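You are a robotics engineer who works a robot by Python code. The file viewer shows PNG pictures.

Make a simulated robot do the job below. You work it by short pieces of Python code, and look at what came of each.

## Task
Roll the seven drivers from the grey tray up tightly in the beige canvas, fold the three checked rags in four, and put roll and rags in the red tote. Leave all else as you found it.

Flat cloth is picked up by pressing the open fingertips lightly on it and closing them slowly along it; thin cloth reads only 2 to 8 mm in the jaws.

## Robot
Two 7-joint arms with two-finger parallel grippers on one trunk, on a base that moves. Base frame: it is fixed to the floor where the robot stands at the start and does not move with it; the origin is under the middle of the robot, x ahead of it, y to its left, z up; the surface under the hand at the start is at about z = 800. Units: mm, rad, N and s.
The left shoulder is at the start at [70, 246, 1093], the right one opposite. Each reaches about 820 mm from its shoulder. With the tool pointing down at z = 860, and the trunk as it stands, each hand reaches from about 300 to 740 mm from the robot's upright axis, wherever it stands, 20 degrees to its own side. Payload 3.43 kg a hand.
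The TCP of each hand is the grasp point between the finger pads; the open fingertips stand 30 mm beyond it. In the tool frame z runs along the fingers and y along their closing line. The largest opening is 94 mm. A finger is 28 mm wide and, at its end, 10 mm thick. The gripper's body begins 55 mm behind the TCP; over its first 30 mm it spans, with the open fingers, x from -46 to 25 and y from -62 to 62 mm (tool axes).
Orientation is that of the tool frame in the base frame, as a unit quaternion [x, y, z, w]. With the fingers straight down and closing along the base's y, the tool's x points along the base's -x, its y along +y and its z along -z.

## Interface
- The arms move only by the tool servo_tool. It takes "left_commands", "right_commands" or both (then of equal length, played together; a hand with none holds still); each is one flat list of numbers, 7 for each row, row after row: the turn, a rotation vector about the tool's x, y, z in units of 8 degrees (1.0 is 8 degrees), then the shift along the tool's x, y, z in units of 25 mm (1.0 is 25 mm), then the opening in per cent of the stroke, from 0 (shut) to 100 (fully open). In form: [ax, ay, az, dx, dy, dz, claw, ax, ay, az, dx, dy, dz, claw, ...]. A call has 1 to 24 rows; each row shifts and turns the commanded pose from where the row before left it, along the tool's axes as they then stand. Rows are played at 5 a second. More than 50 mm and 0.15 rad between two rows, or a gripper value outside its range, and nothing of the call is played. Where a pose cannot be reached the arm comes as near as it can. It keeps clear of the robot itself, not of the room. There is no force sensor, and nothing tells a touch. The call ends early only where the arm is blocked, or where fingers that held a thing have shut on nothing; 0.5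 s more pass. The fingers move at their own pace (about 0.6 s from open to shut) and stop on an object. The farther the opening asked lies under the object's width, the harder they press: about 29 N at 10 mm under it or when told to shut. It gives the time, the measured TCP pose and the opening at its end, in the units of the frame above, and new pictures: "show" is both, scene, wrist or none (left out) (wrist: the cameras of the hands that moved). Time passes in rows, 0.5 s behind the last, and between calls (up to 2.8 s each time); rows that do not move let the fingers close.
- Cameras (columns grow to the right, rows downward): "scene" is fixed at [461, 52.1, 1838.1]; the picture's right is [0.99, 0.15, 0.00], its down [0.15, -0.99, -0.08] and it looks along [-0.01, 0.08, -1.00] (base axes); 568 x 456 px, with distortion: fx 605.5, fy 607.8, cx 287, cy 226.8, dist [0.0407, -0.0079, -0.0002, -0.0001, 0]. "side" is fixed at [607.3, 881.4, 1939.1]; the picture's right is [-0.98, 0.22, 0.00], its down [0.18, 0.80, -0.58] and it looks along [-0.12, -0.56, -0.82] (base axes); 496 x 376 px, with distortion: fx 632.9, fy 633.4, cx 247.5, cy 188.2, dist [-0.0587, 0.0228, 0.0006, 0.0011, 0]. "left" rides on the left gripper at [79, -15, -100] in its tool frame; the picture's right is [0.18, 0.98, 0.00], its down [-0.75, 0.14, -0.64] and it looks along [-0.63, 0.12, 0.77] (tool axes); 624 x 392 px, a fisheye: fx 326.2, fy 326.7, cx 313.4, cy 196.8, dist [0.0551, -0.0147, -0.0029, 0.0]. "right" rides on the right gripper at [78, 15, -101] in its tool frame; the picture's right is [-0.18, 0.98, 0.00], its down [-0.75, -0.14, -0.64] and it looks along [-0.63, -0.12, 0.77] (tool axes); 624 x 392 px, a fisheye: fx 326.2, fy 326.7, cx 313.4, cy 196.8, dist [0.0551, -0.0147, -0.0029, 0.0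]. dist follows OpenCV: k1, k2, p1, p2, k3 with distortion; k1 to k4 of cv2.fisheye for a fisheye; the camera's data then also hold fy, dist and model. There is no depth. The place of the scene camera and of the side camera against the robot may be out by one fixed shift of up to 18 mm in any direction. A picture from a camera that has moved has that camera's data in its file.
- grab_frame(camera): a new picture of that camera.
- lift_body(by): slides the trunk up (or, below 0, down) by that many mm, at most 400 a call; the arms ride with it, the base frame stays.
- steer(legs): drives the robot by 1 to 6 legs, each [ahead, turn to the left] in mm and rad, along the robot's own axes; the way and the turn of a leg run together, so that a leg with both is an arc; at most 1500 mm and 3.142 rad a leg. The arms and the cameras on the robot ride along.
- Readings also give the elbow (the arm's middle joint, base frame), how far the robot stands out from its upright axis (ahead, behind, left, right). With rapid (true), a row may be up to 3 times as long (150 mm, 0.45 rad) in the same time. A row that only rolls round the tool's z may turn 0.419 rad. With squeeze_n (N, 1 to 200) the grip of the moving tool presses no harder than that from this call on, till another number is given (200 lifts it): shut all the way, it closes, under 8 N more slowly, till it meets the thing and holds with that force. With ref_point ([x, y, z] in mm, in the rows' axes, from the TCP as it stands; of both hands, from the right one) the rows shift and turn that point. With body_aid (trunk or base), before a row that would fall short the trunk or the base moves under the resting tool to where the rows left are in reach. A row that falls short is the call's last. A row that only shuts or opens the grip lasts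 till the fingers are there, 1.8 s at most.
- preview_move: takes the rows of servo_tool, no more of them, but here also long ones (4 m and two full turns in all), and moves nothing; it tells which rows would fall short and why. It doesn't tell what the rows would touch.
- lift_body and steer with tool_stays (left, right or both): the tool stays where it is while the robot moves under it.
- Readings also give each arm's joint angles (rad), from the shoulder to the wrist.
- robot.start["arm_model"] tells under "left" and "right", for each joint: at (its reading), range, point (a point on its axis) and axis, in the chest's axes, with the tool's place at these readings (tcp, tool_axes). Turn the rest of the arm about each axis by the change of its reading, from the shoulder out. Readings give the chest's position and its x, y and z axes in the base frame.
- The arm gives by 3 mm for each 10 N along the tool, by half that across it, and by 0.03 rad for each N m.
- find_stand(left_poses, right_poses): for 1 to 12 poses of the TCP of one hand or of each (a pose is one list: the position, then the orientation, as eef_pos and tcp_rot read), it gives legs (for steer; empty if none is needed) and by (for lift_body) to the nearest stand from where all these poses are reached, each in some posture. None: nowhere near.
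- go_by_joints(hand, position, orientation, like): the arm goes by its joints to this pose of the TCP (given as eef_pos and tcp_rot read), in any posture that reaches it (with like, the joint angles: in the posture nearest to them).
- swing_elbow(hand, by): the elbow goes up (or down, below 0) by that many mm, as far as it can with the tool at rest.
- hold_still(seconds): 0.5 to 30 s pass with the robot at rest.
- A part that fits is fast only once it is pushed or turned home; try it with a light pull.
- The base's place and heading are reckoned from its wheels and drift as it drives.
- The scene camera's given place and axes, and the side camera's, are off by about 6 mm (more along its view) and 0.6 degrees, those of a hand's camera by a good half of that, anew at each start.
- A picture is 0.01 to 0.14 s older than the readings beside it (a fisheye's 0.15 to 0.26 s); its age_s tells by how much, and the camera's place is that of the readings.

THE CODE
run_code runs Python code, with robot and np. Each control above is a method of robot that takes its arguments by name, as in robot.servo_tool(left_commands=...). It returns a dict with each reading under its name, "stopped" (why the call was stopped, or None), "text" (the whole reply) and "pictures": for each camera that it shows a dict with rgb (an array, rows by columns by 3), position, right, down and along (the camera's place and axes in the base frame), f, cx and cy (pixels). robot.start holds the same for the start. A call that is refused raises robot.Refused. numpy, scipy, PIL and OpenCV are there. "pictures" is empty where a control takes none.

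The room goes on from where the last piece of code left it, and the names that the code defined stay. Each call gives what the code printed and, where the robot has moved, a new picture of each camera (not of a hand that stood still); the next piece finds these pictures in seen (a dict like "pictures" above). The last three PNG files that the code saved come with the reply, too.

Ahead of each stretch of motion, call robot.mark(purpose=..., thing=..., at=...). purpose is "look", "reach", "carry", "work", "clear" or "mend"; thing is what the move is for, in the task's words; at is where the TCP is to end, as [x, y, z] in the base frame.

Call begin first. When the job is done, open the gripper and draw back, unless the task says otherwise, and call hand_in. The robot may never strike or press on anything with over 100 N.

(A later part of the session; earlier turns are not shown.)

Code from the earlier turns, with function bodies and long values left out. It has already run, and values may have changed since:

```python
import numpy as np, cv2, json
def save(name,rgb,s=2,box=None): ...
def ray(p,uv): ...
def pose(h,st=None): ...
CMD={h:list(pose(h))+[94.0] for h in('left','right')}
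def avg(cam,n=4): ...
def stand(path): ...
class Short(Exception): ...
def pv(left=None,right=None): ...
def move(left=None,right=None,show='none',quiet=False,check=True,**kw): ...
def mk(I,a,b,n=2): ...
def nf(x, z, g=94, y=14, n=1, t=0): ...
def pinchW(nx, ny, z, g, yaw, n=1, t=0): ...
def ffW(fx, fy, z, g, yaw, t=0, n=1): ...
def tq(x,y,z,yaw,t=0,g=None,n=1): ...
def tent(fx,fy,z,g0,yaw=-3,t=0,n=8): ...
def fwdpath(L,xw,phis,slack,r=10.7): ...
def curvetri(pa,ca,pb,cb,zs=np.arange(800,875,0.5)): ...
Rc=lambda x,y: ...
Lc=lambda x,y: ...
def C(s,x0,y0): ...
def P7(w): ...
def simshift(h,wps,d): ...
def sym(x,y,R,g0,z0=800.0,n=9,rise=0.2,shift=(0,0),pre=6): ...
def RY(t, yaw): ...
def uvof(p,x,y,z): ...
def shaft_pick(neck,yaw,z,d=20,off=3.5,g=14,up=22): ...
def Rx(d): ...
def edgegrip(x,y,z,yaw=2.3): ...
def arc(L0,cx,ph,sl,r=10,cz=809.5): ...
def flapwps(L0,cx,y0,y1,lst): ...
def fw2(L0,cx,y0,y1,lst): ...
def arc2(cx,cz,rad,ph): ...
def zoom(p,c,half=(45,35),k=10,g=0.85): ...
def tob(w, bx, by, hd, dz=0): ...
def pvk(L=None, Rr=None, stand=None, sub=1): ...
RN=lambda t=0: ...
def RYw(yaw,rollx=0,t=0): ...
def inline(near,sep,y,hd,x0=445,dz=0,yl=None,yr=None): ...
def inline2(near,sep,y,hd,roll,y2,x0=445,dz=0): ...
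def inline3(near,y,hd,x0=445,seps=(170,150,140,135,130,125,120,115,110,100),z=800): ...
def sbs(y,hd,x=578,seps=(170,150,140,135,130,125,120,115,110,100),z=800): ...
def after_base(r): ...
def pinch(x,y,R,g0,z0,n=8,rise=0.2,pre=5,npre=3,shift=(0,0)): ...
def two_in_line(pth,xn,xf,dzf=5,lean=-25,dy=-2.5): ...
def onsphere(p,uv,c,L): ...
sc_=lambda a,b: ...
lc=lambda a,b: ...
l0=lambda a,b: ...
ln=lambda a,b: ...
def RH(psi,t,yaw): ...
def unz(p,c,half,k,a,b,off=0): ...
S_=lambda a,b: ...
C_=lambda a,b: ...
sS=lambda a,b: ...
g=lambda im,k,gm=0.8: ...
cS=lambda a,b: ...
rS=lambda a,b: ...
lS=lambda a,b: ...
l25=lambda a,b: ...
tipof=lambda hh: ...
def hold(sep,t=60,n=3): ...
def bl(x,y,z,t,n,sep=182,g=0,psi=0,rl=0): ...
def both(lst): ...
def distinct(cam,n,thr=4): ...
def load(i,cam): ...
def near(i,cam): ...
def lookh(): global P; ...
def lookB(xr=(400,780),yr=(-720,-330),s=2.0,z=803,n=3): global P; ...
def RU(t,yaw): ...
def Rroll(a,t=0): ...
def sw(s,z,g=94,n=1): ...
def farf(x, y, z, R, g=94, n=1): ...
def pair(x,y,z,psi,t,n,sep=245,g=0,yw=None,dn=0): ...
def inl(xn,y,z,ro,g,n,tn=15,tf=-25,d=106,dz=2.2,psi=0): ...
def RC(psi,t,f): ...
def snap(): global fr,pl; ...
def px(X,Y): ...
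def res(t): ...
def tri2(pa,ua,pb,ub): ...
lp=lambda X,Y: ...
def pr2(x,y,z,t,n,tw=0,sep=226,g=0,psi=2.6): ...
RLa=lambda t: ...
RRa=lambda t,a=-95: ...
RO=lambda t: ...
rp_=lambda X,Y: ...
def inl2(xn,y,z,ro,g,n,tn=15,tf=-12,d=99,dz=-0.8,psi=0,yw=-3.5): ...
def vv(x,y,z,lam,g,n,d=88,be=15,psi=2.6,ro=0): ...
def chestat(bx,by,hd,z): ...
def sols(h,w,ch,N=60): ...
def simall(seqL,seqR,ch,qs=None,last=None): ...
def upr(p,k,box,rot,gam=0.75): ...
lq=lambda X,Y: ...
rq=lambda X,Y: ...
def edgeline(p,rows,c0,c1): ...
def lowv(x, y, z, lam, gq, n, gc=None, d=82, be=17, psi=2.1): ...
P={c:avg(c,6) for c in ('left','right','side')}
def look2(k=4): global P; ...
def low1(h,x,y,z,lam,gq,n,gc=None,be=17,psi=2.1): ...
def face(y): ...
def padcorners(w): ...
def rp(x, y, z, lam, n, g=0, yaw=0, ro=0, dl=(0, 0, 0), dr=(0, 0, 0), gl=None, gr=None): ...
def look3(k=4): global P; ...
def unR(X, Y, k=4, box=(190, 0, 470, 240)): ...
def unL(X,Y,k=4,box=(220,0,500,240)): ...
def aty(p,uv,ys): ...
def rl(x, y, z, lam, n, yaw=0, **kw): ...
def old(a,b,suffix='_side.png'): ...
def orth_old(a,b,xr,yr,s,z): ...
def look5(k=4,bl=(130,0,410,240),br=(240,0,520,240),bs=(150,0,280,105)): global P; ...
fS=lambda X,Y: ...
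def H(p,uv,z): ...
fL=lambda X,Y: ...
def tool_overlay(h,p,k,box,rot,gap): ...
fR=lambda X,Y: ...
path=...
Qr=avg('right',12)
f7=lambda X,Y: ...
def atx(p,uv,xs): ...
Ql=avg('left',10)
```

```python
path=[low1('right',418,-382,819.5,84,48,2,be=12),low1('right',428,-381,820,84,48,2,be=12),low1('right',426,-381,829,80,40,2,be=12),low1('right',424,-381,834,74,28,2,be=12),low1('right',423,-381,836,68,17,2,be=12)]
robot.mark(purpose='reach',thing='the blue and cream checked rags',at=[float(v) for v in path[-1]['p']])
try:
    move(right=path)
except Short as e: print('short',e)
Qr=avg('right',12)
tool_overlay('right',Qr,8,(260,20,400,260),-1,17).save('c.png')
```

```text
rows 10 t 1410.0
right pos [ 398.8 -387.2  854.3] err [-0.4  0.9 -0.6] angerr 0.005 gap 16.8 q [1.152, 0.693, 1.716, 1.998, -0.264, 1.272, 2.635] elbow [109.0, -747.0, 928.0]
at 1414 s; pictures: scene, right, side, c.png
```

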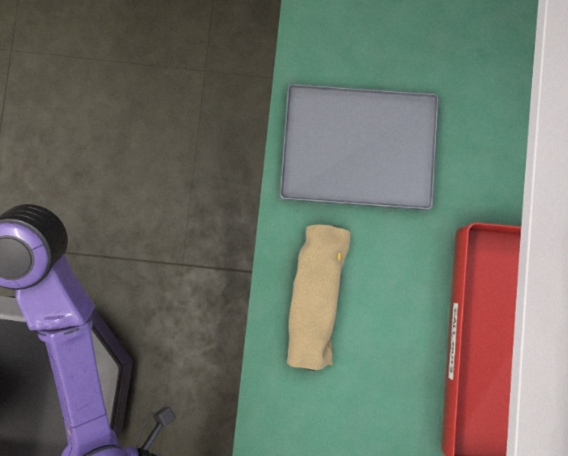

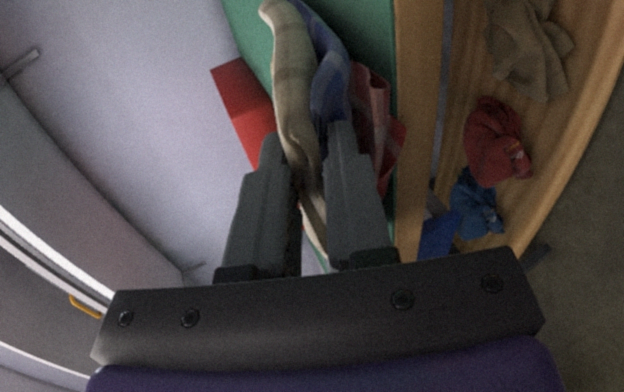

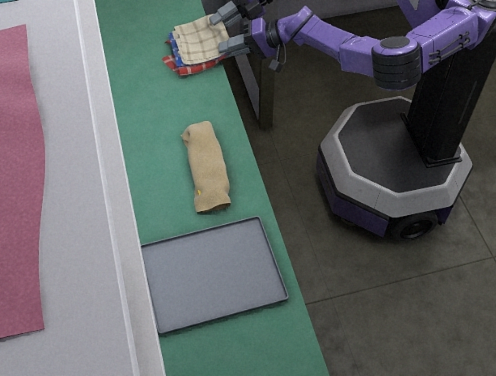

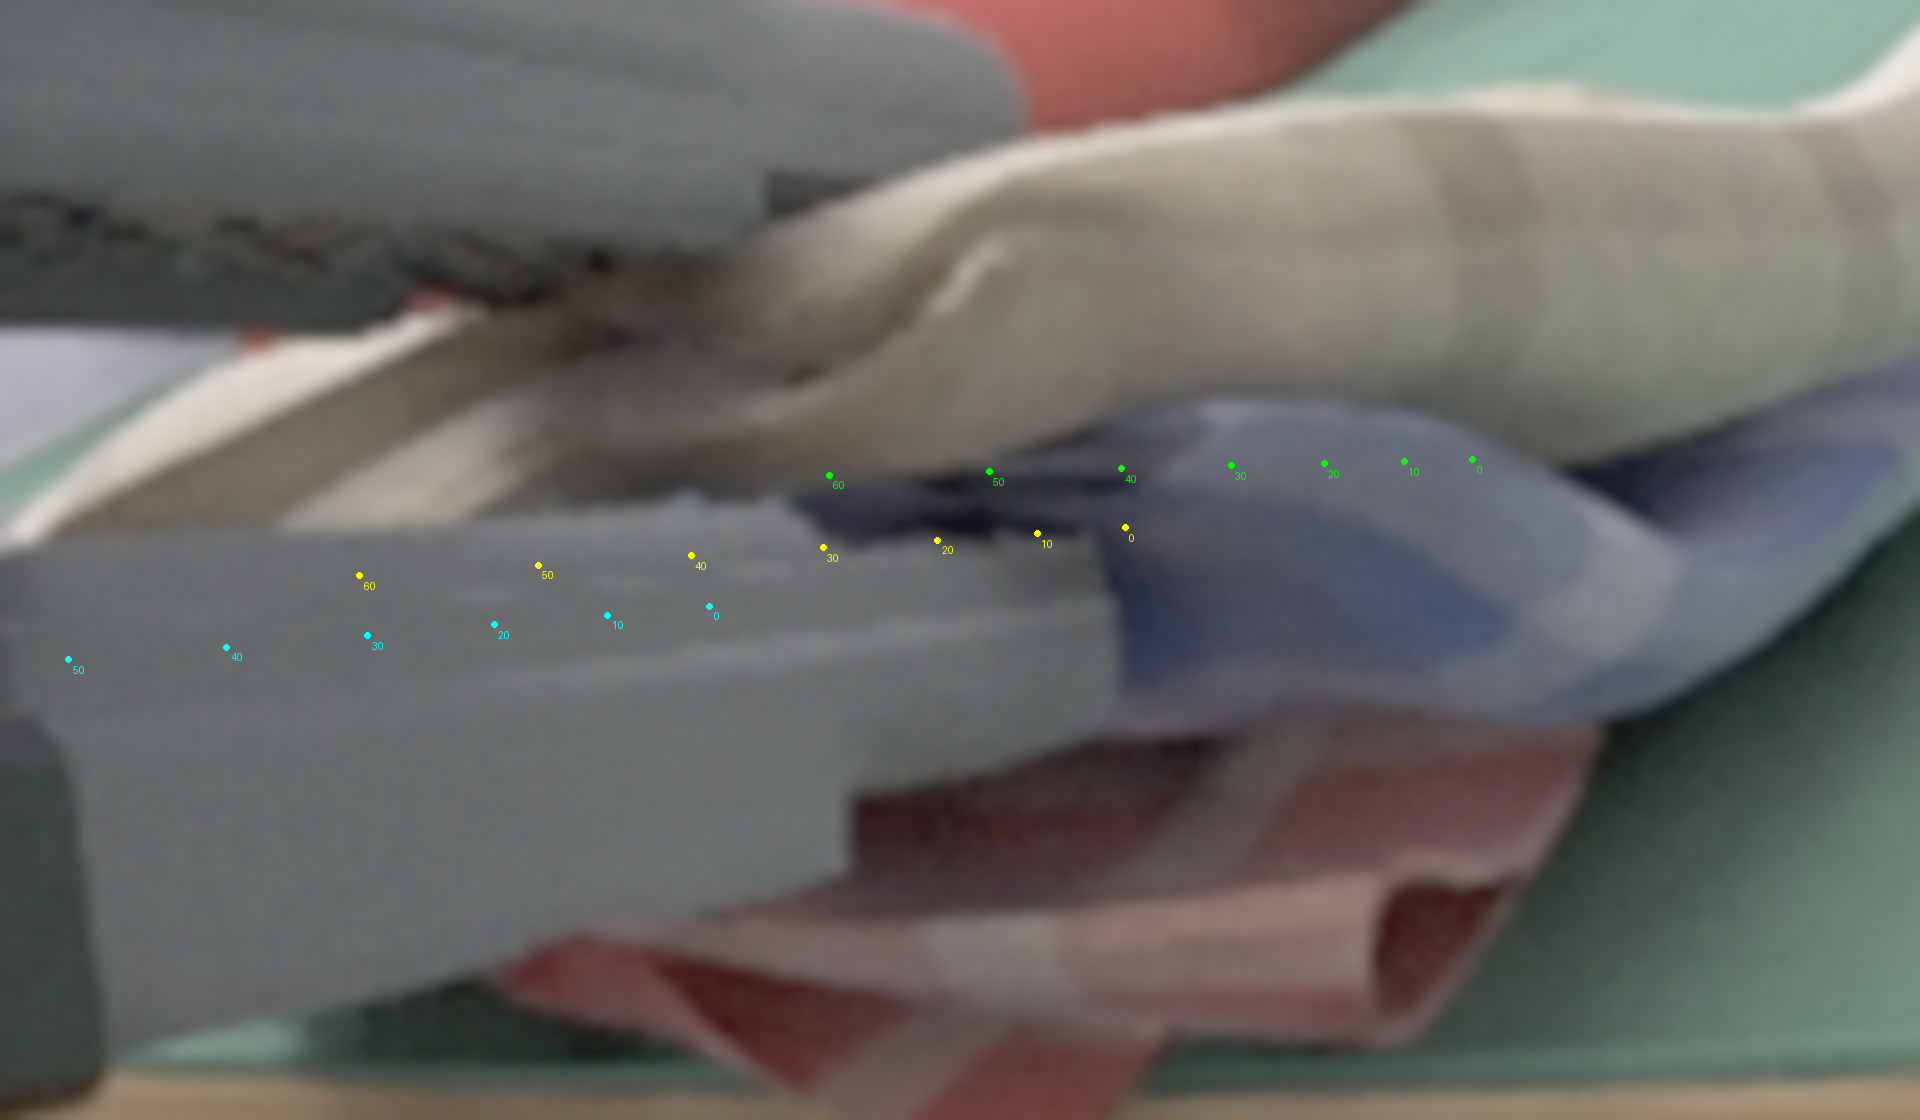

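```python
path=[low1('right',425,-381,836,66,13,2,be=12),low1('right',426,-381,837,65,9,4,gc=0,be=12)]
try:
    move(right=path,squeeze_n=10)
    robot.hold_still(seconds=0.5)
except Short as e: print('short',e)
Qr=avg('right',10)
tool_overlay('right',Qr,8,(260,20,400,260),-1,9).save('c.png')
```

```text
rows 6 t 1417.6
right pos [ 401.2 -387.1  853.3] err [-0.4  1.  -0.2] angerr 0.011 gap 6.6 q [1.171, 0.686, 1.723, 1.983, -0.183, 1.279, 2.602] elbow [112.0, -745.0, 932.0]
at 1421 s; pictures: scene, right, side, c.png
```

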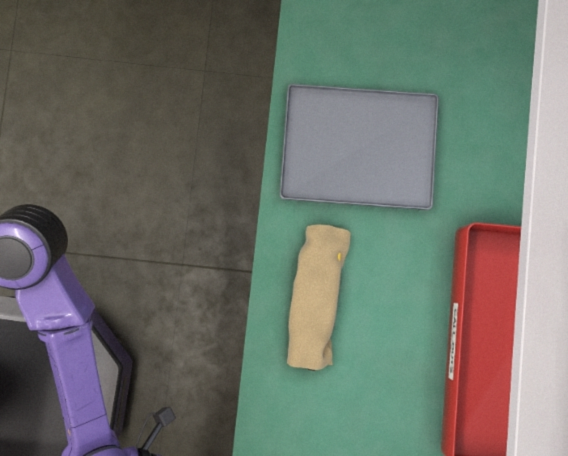

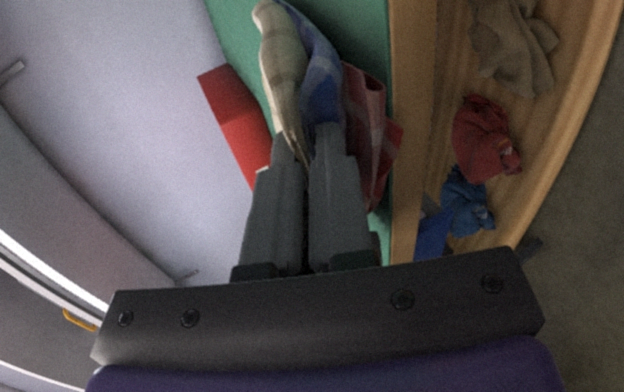

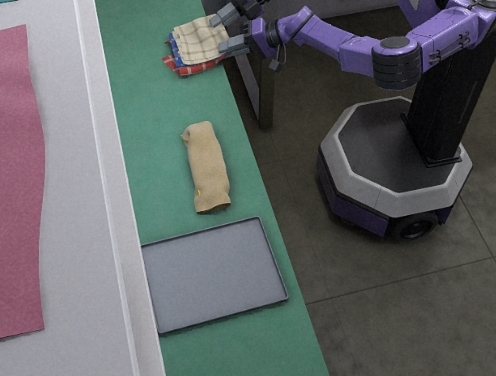

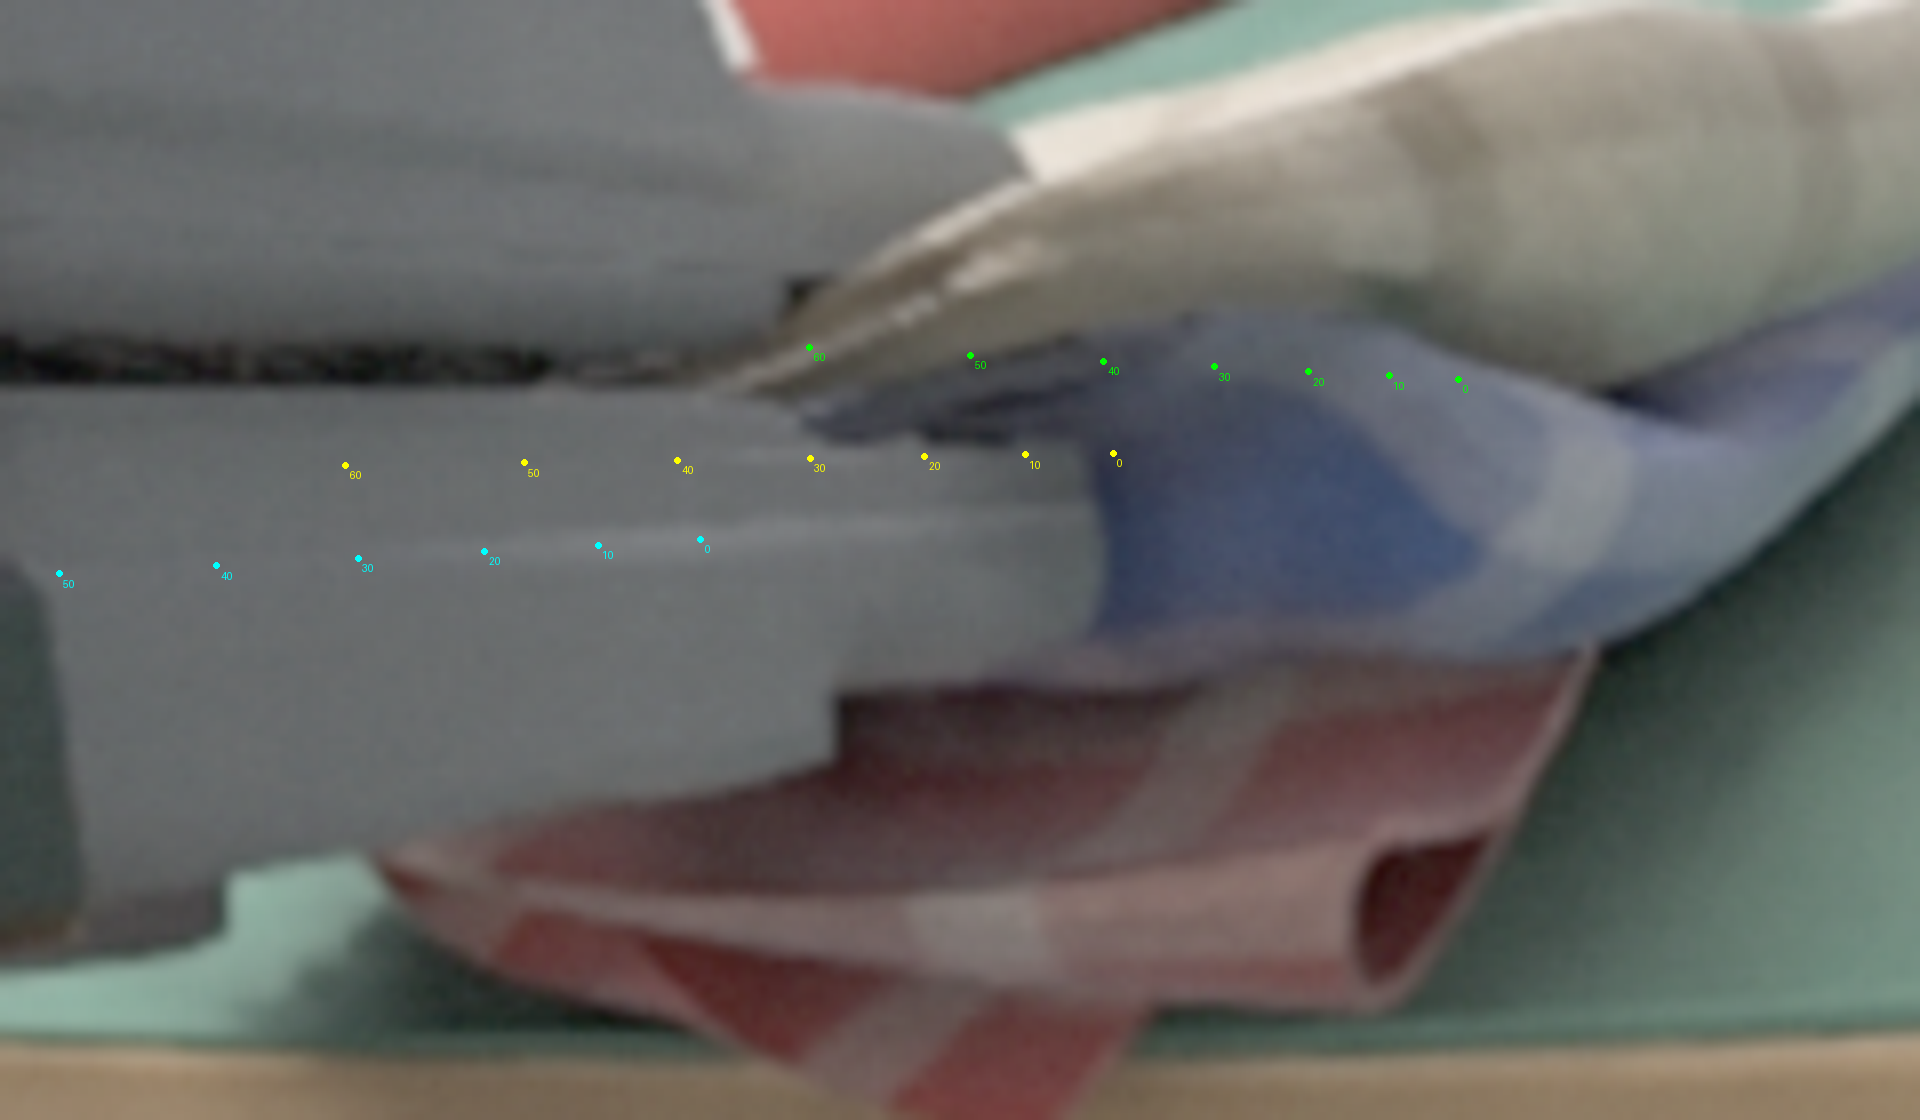

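```python
def rot_tip(w,A):
    tip=w['p']+w['R'][:,2]*30;R=A@w['R'];return dict(w,p=tip-R[:,2]*30,R=R)
w=low1('left',419,-298,826,64,11.4,1);print(w['p'],CMD['left'][0])
L=[low1('left',419,-298,826,64,42,2),low1('left',410,-298,826,70,46,2),low1('left',392,-298,826,80,50,3)]
R_=[low1('right',426,-381,837,65,7,2,gc=0,be=12),rot_tip(low1('right',422,-381,850,65,7,2,gc=0,be=12),Rx(5)),rot_tip(low1('right',420,-380,868,65,7,3,gc=0,be=12),Rx(12))]
print(pv(L,R_))
robot.mark(purpose='mend',thing='the blue and cream checked rags',at=[float(v) for v in L[-1]['p']])
try:
    move(L,R_,squeeze_n=10)
except Short as e: print('short',e)
look5(bl=(190,0,470,240),br=(190,0,470,240),bs=(150,0,280,105))
```

```text
[ 395.40731703 -290.08805855  843.69961844] [ 395.53764117 -290.18134102  843.75058791]
every row is in reach
rows 7 t 1426.1
left pos [ 367.5 -290.5  854. ] err [-0.3 -0.4 -1.6] angerr 0.004 gap 50.4 q [1.873, 0.49, 0.846, 2.082, -2.845, -1.412, 1.072] elbow [135.0, 26.0, 1083.0]
right pos [ 395.3 -388.8  881.5] err [ 0.2  0.8 -0.3] angerr 0.006 gap 6.6 q [1.119, 0.742, 1.822, 2.046, -0.141, 1.176, 2.759] elbow [100.0, -759.0, 928.0]
at 1426 s; pictures: scene, right, left, side, c.png, a.png
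```

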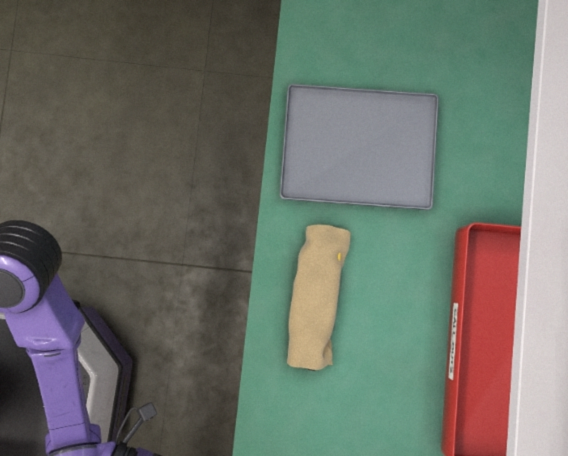

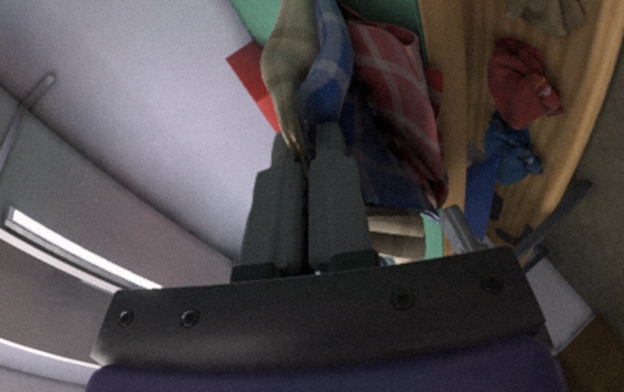

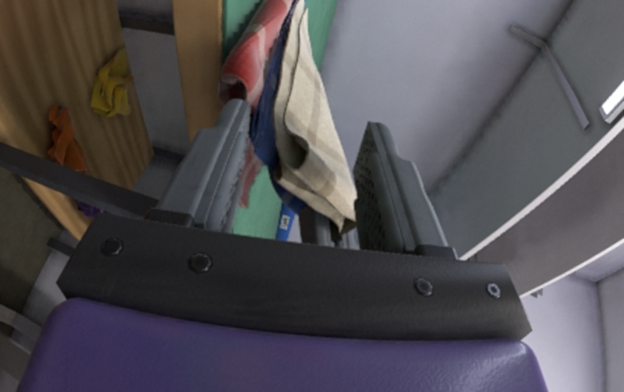

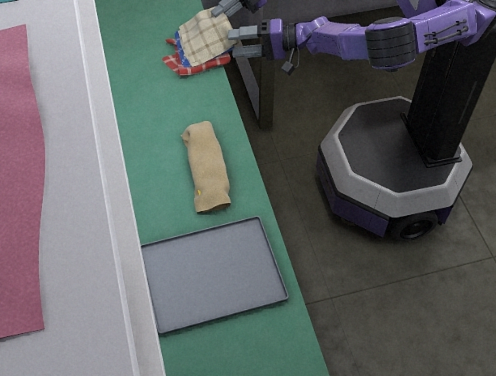

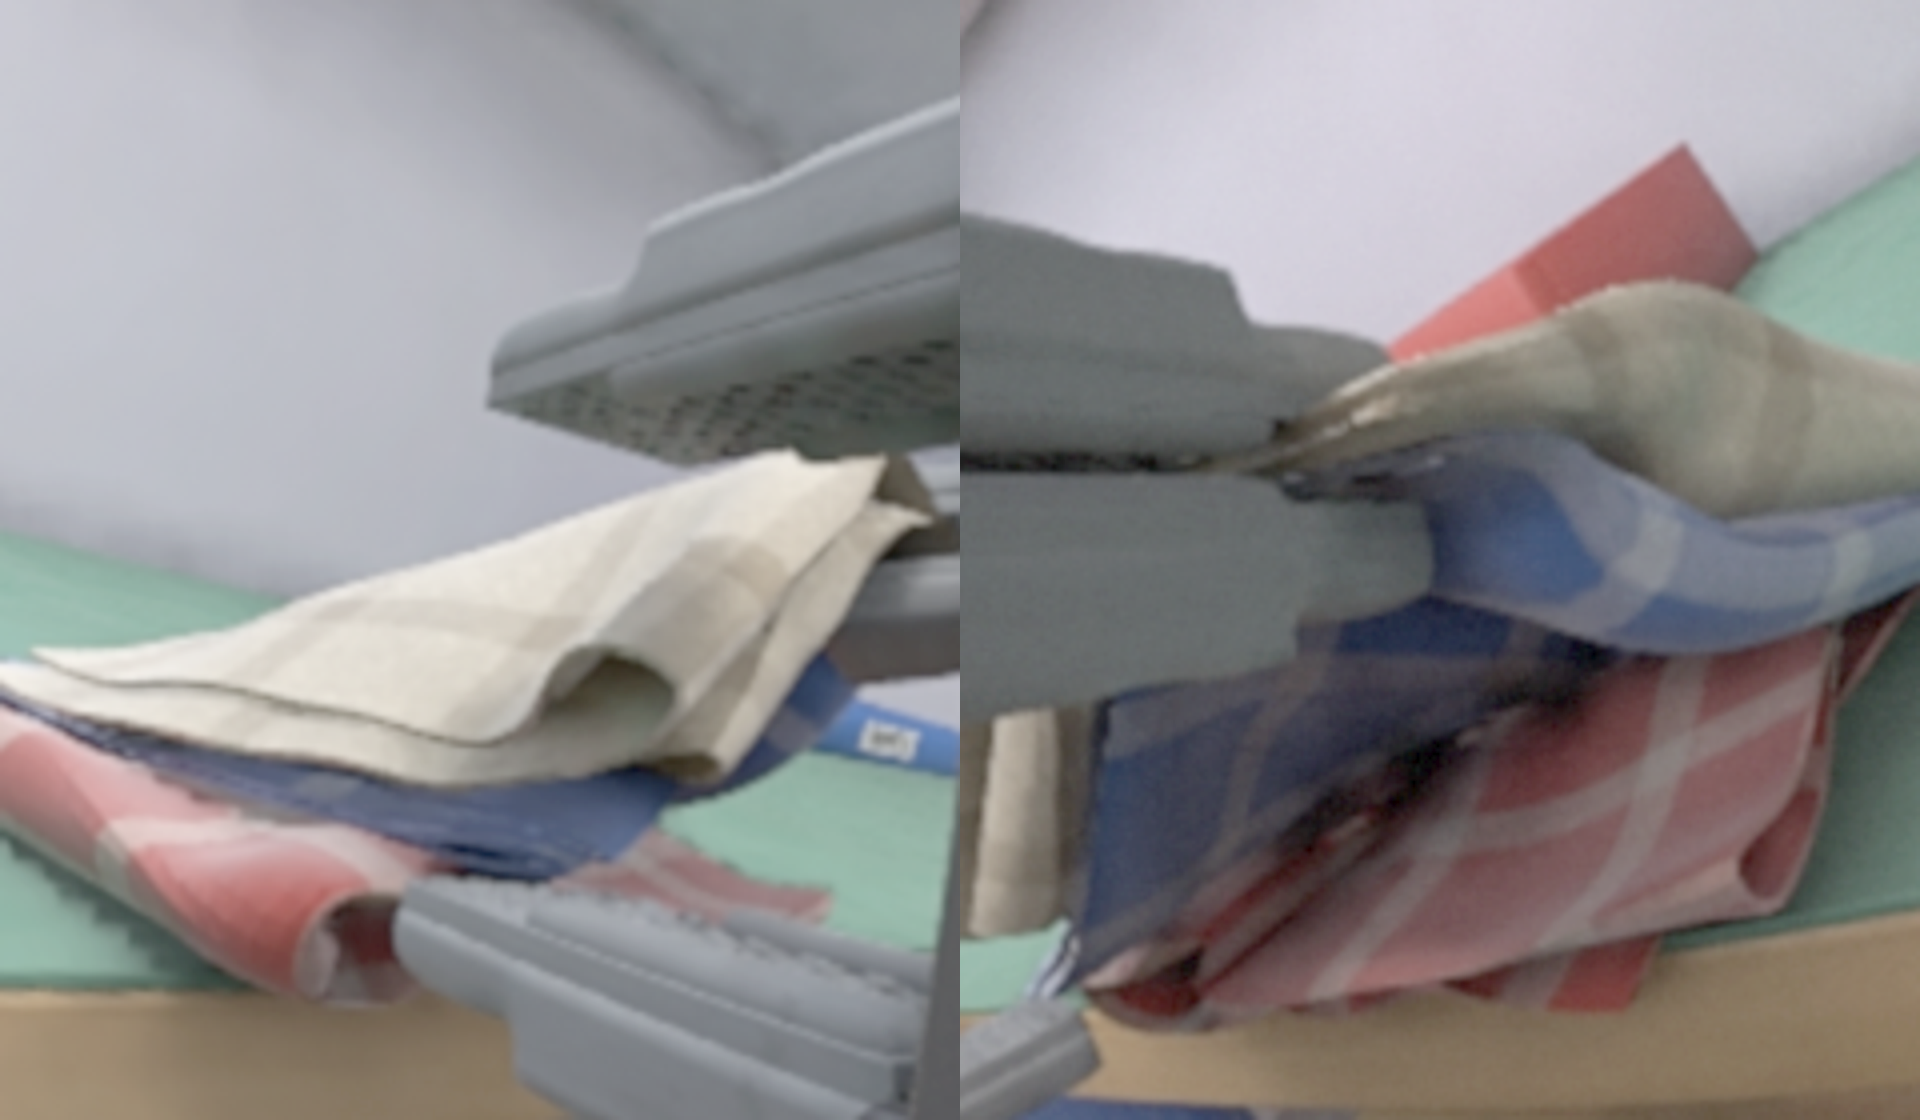

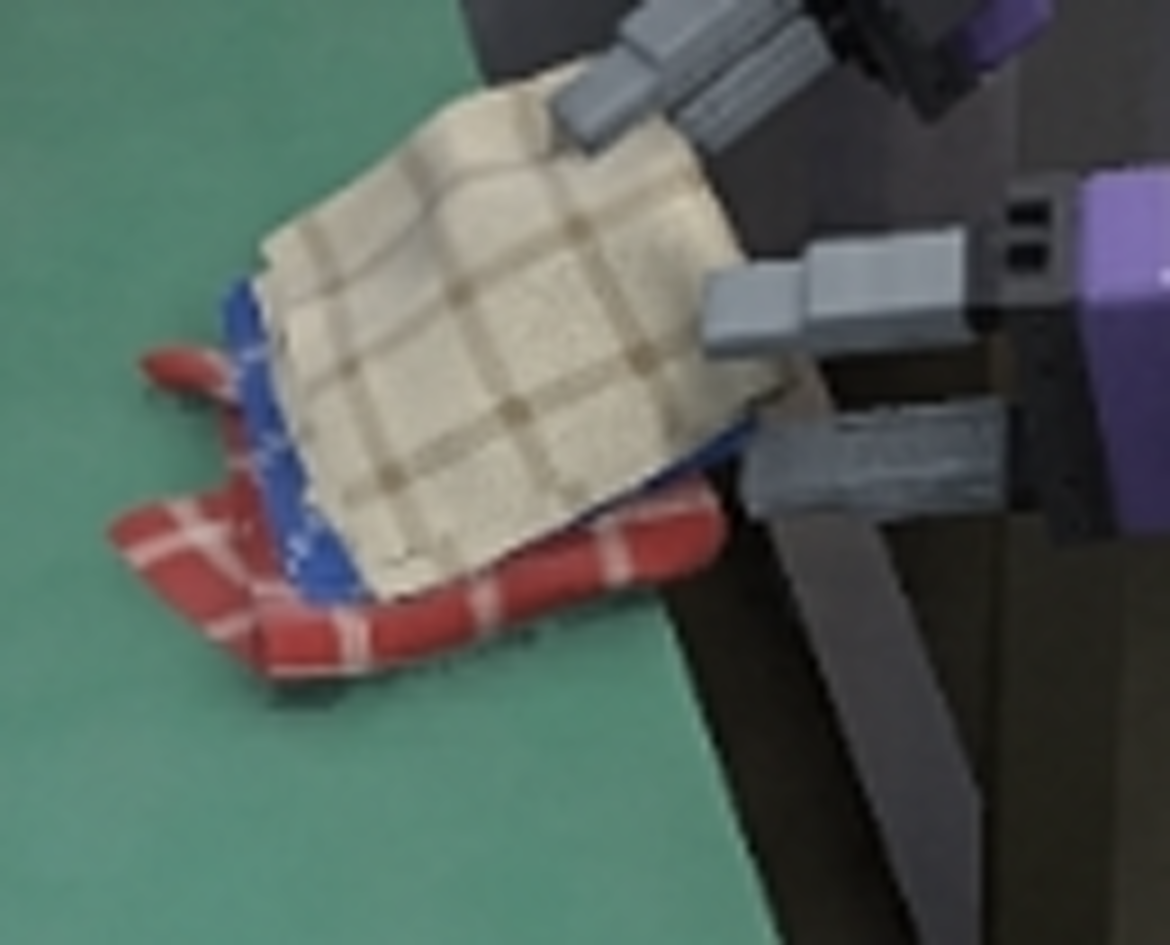

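```python
fR=lambda X,Y:(190+Y/4-0.5,240-(X-960)/4-0.5)
fL=lambda X,Y:(470-Y/4-0.5,X/4-0.5)
print('blue corner',tri2(P['right'],fR(1033,997),P['left'],fL(545,878)))
print('cream low corner',tri2(P['right'],fR(1030,932),P['left'],fL(712,782)))
print('red ridge top near',tri2(P['right'],fR(1088,985),P['left'],fL(400,895)))
for nm,XY in (('blue edge',(620,855)),('blue edge',(672,795)),('blue left side',(400,845)),('red top',(440,868))):
    print(nm,atx(P['left'],fL(*XY),(385,395,405,415,425,435)))
for nm,XY in (('blue edge',(1075,940)),('blue edge',(1090,820)),('blue edge',(1105,700))):
    print(nm,atx(P['right'],fR(*XY),(385,395,405,415)))
print([np.round(q) for q in padcorners(dict(p=pose('left')[0],R=pose('left')[1],g=50))])
```

```text
blue corner (array([ 386.7, -298.7,  827.2]), np.float64(2.3))
cream low corner (array([ 384.5, -320.8,  840.9]), np.float64(1.4))
red ridge top near (array([ 399. , -289.3,  820. ]), np.float64(2.1))
blue edge [[385.0, -309.0, 830.0], [395.0, -321.0, 827.0], [405.0, -332.0, 824.0], [415.0, -344.0, 821.0], [425.0, -356.0, 818.0], [435.0, -367.0, 815.0]]
blue edge [[385.0, -315.0, 838.0], [395.0, -327.0, 836.0], [405.0, -340.0, 834.0], [415.0, -352.0, 832.0], [425.0, -364.0, 829.0], [435.0, -377.0, 827.0]]
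blue left side [[385.0, -276.0, 829.0], [395.0, -285.0, 826.0], [405.0, -293.0, 823.0], [415.0, -301.0, 820.0], [425.0, -310.0, 817.0], [435.0, -318.0, 814.0]]
red top [[385.0, -282.0, 827.0], [395.0, -291.0, 824.0], [405.0, -300.0, 821.0], [415.0, -309.0, 817.0], [425.0, -318.0, 814.0], [435.0, -327.0, 811.0]]
blue edge [[385.0, -331.0, 839.0], [395.0, -307.0, 833.0], [405.0, -283.0, 827.0], [415.0, -258.0, 820.0]]
blue edge [[385.0, -356.0, 855.0], [395.0, -336.0, 851.0], [405.0, -315.0, 847.0], [415.0, -295.0, 843.0]]
blue edge [[385.0, -375.0, 867.0], [395.0, -357.0, 865.0], [405.0, -340.0, 863.0], [415.0, -322.0, 861.0]]
[array([ 388., -312.,  825.]), array([ 395., -285.,  824.])]
at 1426 s; pictures: none, as the robot has not moved
```

```python
L=[rot_tip(low1('left',391,-308,824,80,52,2),Rx(0)),low1('left',402,-314,824,80,52,2),low1('left',412,-314,825,80,52,2)]
R_=[rot_tip(low1('right',417,-378,886,65,7,2,gc=0,be=12),Rx(12)),rot_tip(low1('right',416,-378,888,65,7,2,gc=0,be=12),Rx(12)),rot_tip(low1('right',416,-378,888,65,7,2,gc=0,be=12),Rx(12))]
print(pv(L,R_))
robot.mark(purpose='reach',thing='the blue and cream checked rags',at=[float(v) for v in L[-1]['p']])
try:
    move(L,R_,squeeze_n=10)
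except Short as e: print('short',e)
look5(bl=(190,20,470,260),br=(220,20,500,260),bs=(150,0,280,105))
```

```text
every row is in reach
rows 6 t 1427.8
left pos [ 388.  -306.5  854.9] err [ 0.  -0.4 -0.7] angerr 0.004 gap 50.4 q [1.862, 0.426, 0.867, 1.988, -2.824, -1.365, 1.058] elbow [143.0, 8.0, 1083.0]
right pos [ 390.9 -386.6  901.5] err [-0.2  1.  -0.3] angerr 0.006 gap 6.6 q [1.159, 0.744, 1.834, 2.072, -0.105, 1.222, 2.728] elbow [103.0, -759.0, 936.0]
at 1428 s; pictures: scene, right, left, side, c.png, a.png
```

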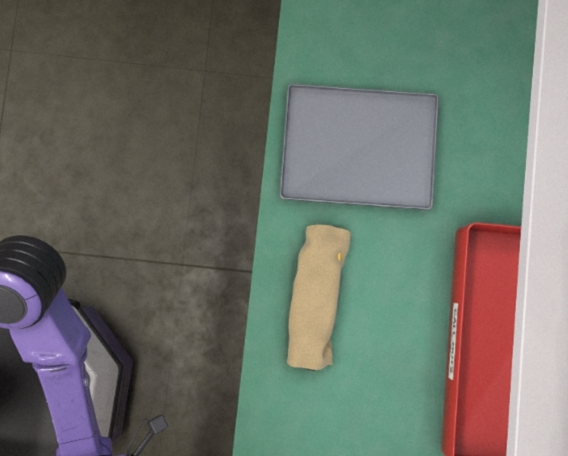

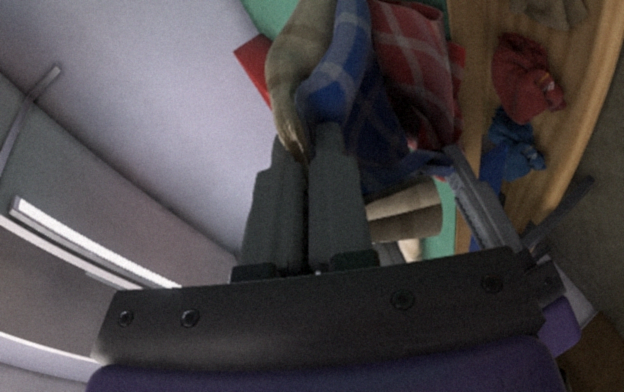

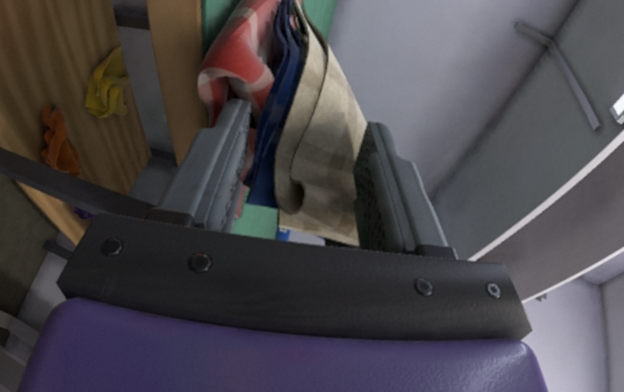

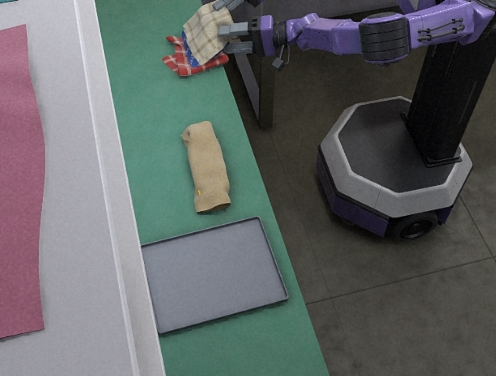

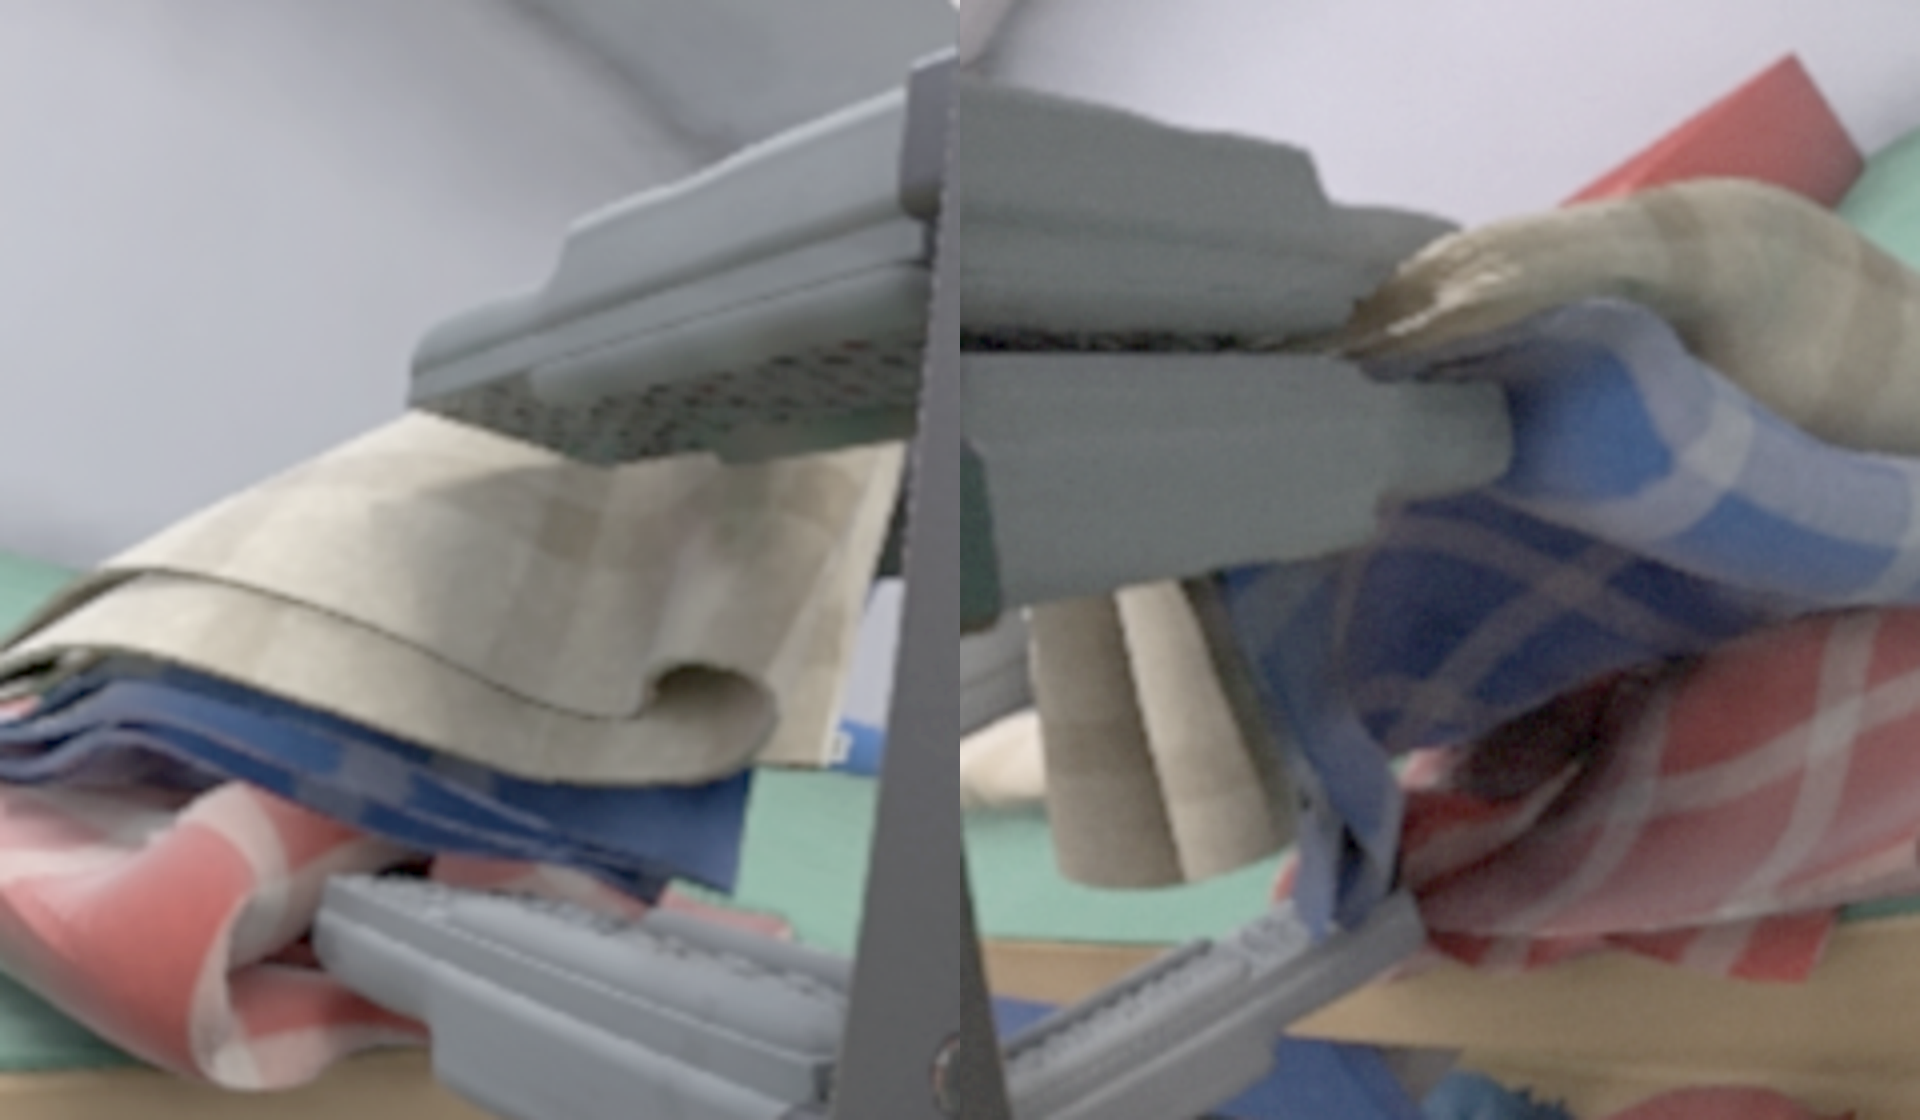

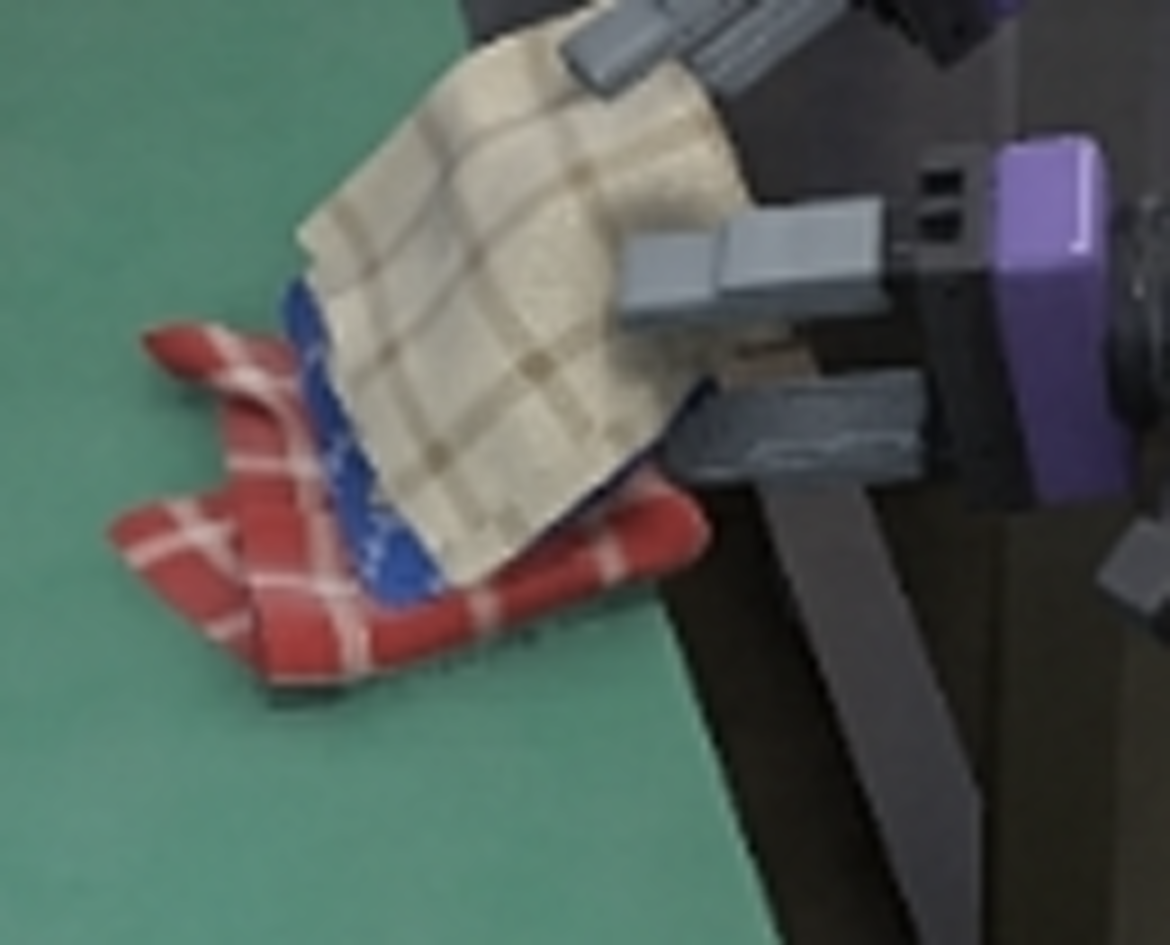

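```python
L=[low1('left',412,-317,820.5,80,52,2),low1('left',412,-319,820.5,80,52,2),low1('left',412,-319,821,80,52,2)]
R_=[rot_tip(low1('right',416,-378,887,65,7,2,gc=0,be=12),Rx(13)),rot_tip(low1('right',414,-377,872,65,7,2,gc=0,be=14),Rx(13)),rot_tip(low1('right',412,-376,858,66,7,2,gc=0,be=16),Rx(12))]
print(pv(L,R_))
robot.mark(purpose='reach',thing='the blue and cream checked rags',at=[float(v) for v in L[-1]['p']])
try:
    move(L,R_,squeeze_n=10)
except Short as e: print('short',e)
look5(bl=(190,20,470,260),br=(220,20,500,260),bs=(150,0,280,105))
```

```text
every row is in reach
rows 6 t 1429.7
left pos [ 388.1 -311.3  849.9] err [ 0.1 -0.2 -1.7] angerr 0.003 gap 50.4 q [1.847, 0.407, 0.873, 1.972, -2.822, -1.374, 1.063] elbow [145.0, 3.0, 1078.0]
right pos [ 386.7 -386.6  870.6] err [-0.7  0.8 -0.2] angerr 0.009 gap 6.6 q [1.025, 0.771, 1.866, 2.068, -0.176, 1.059, 2.787] elbow [86.0, -766.0, 911.0]
at 1430 s; pictures: scene, right, left, side, c.png, a.png
```

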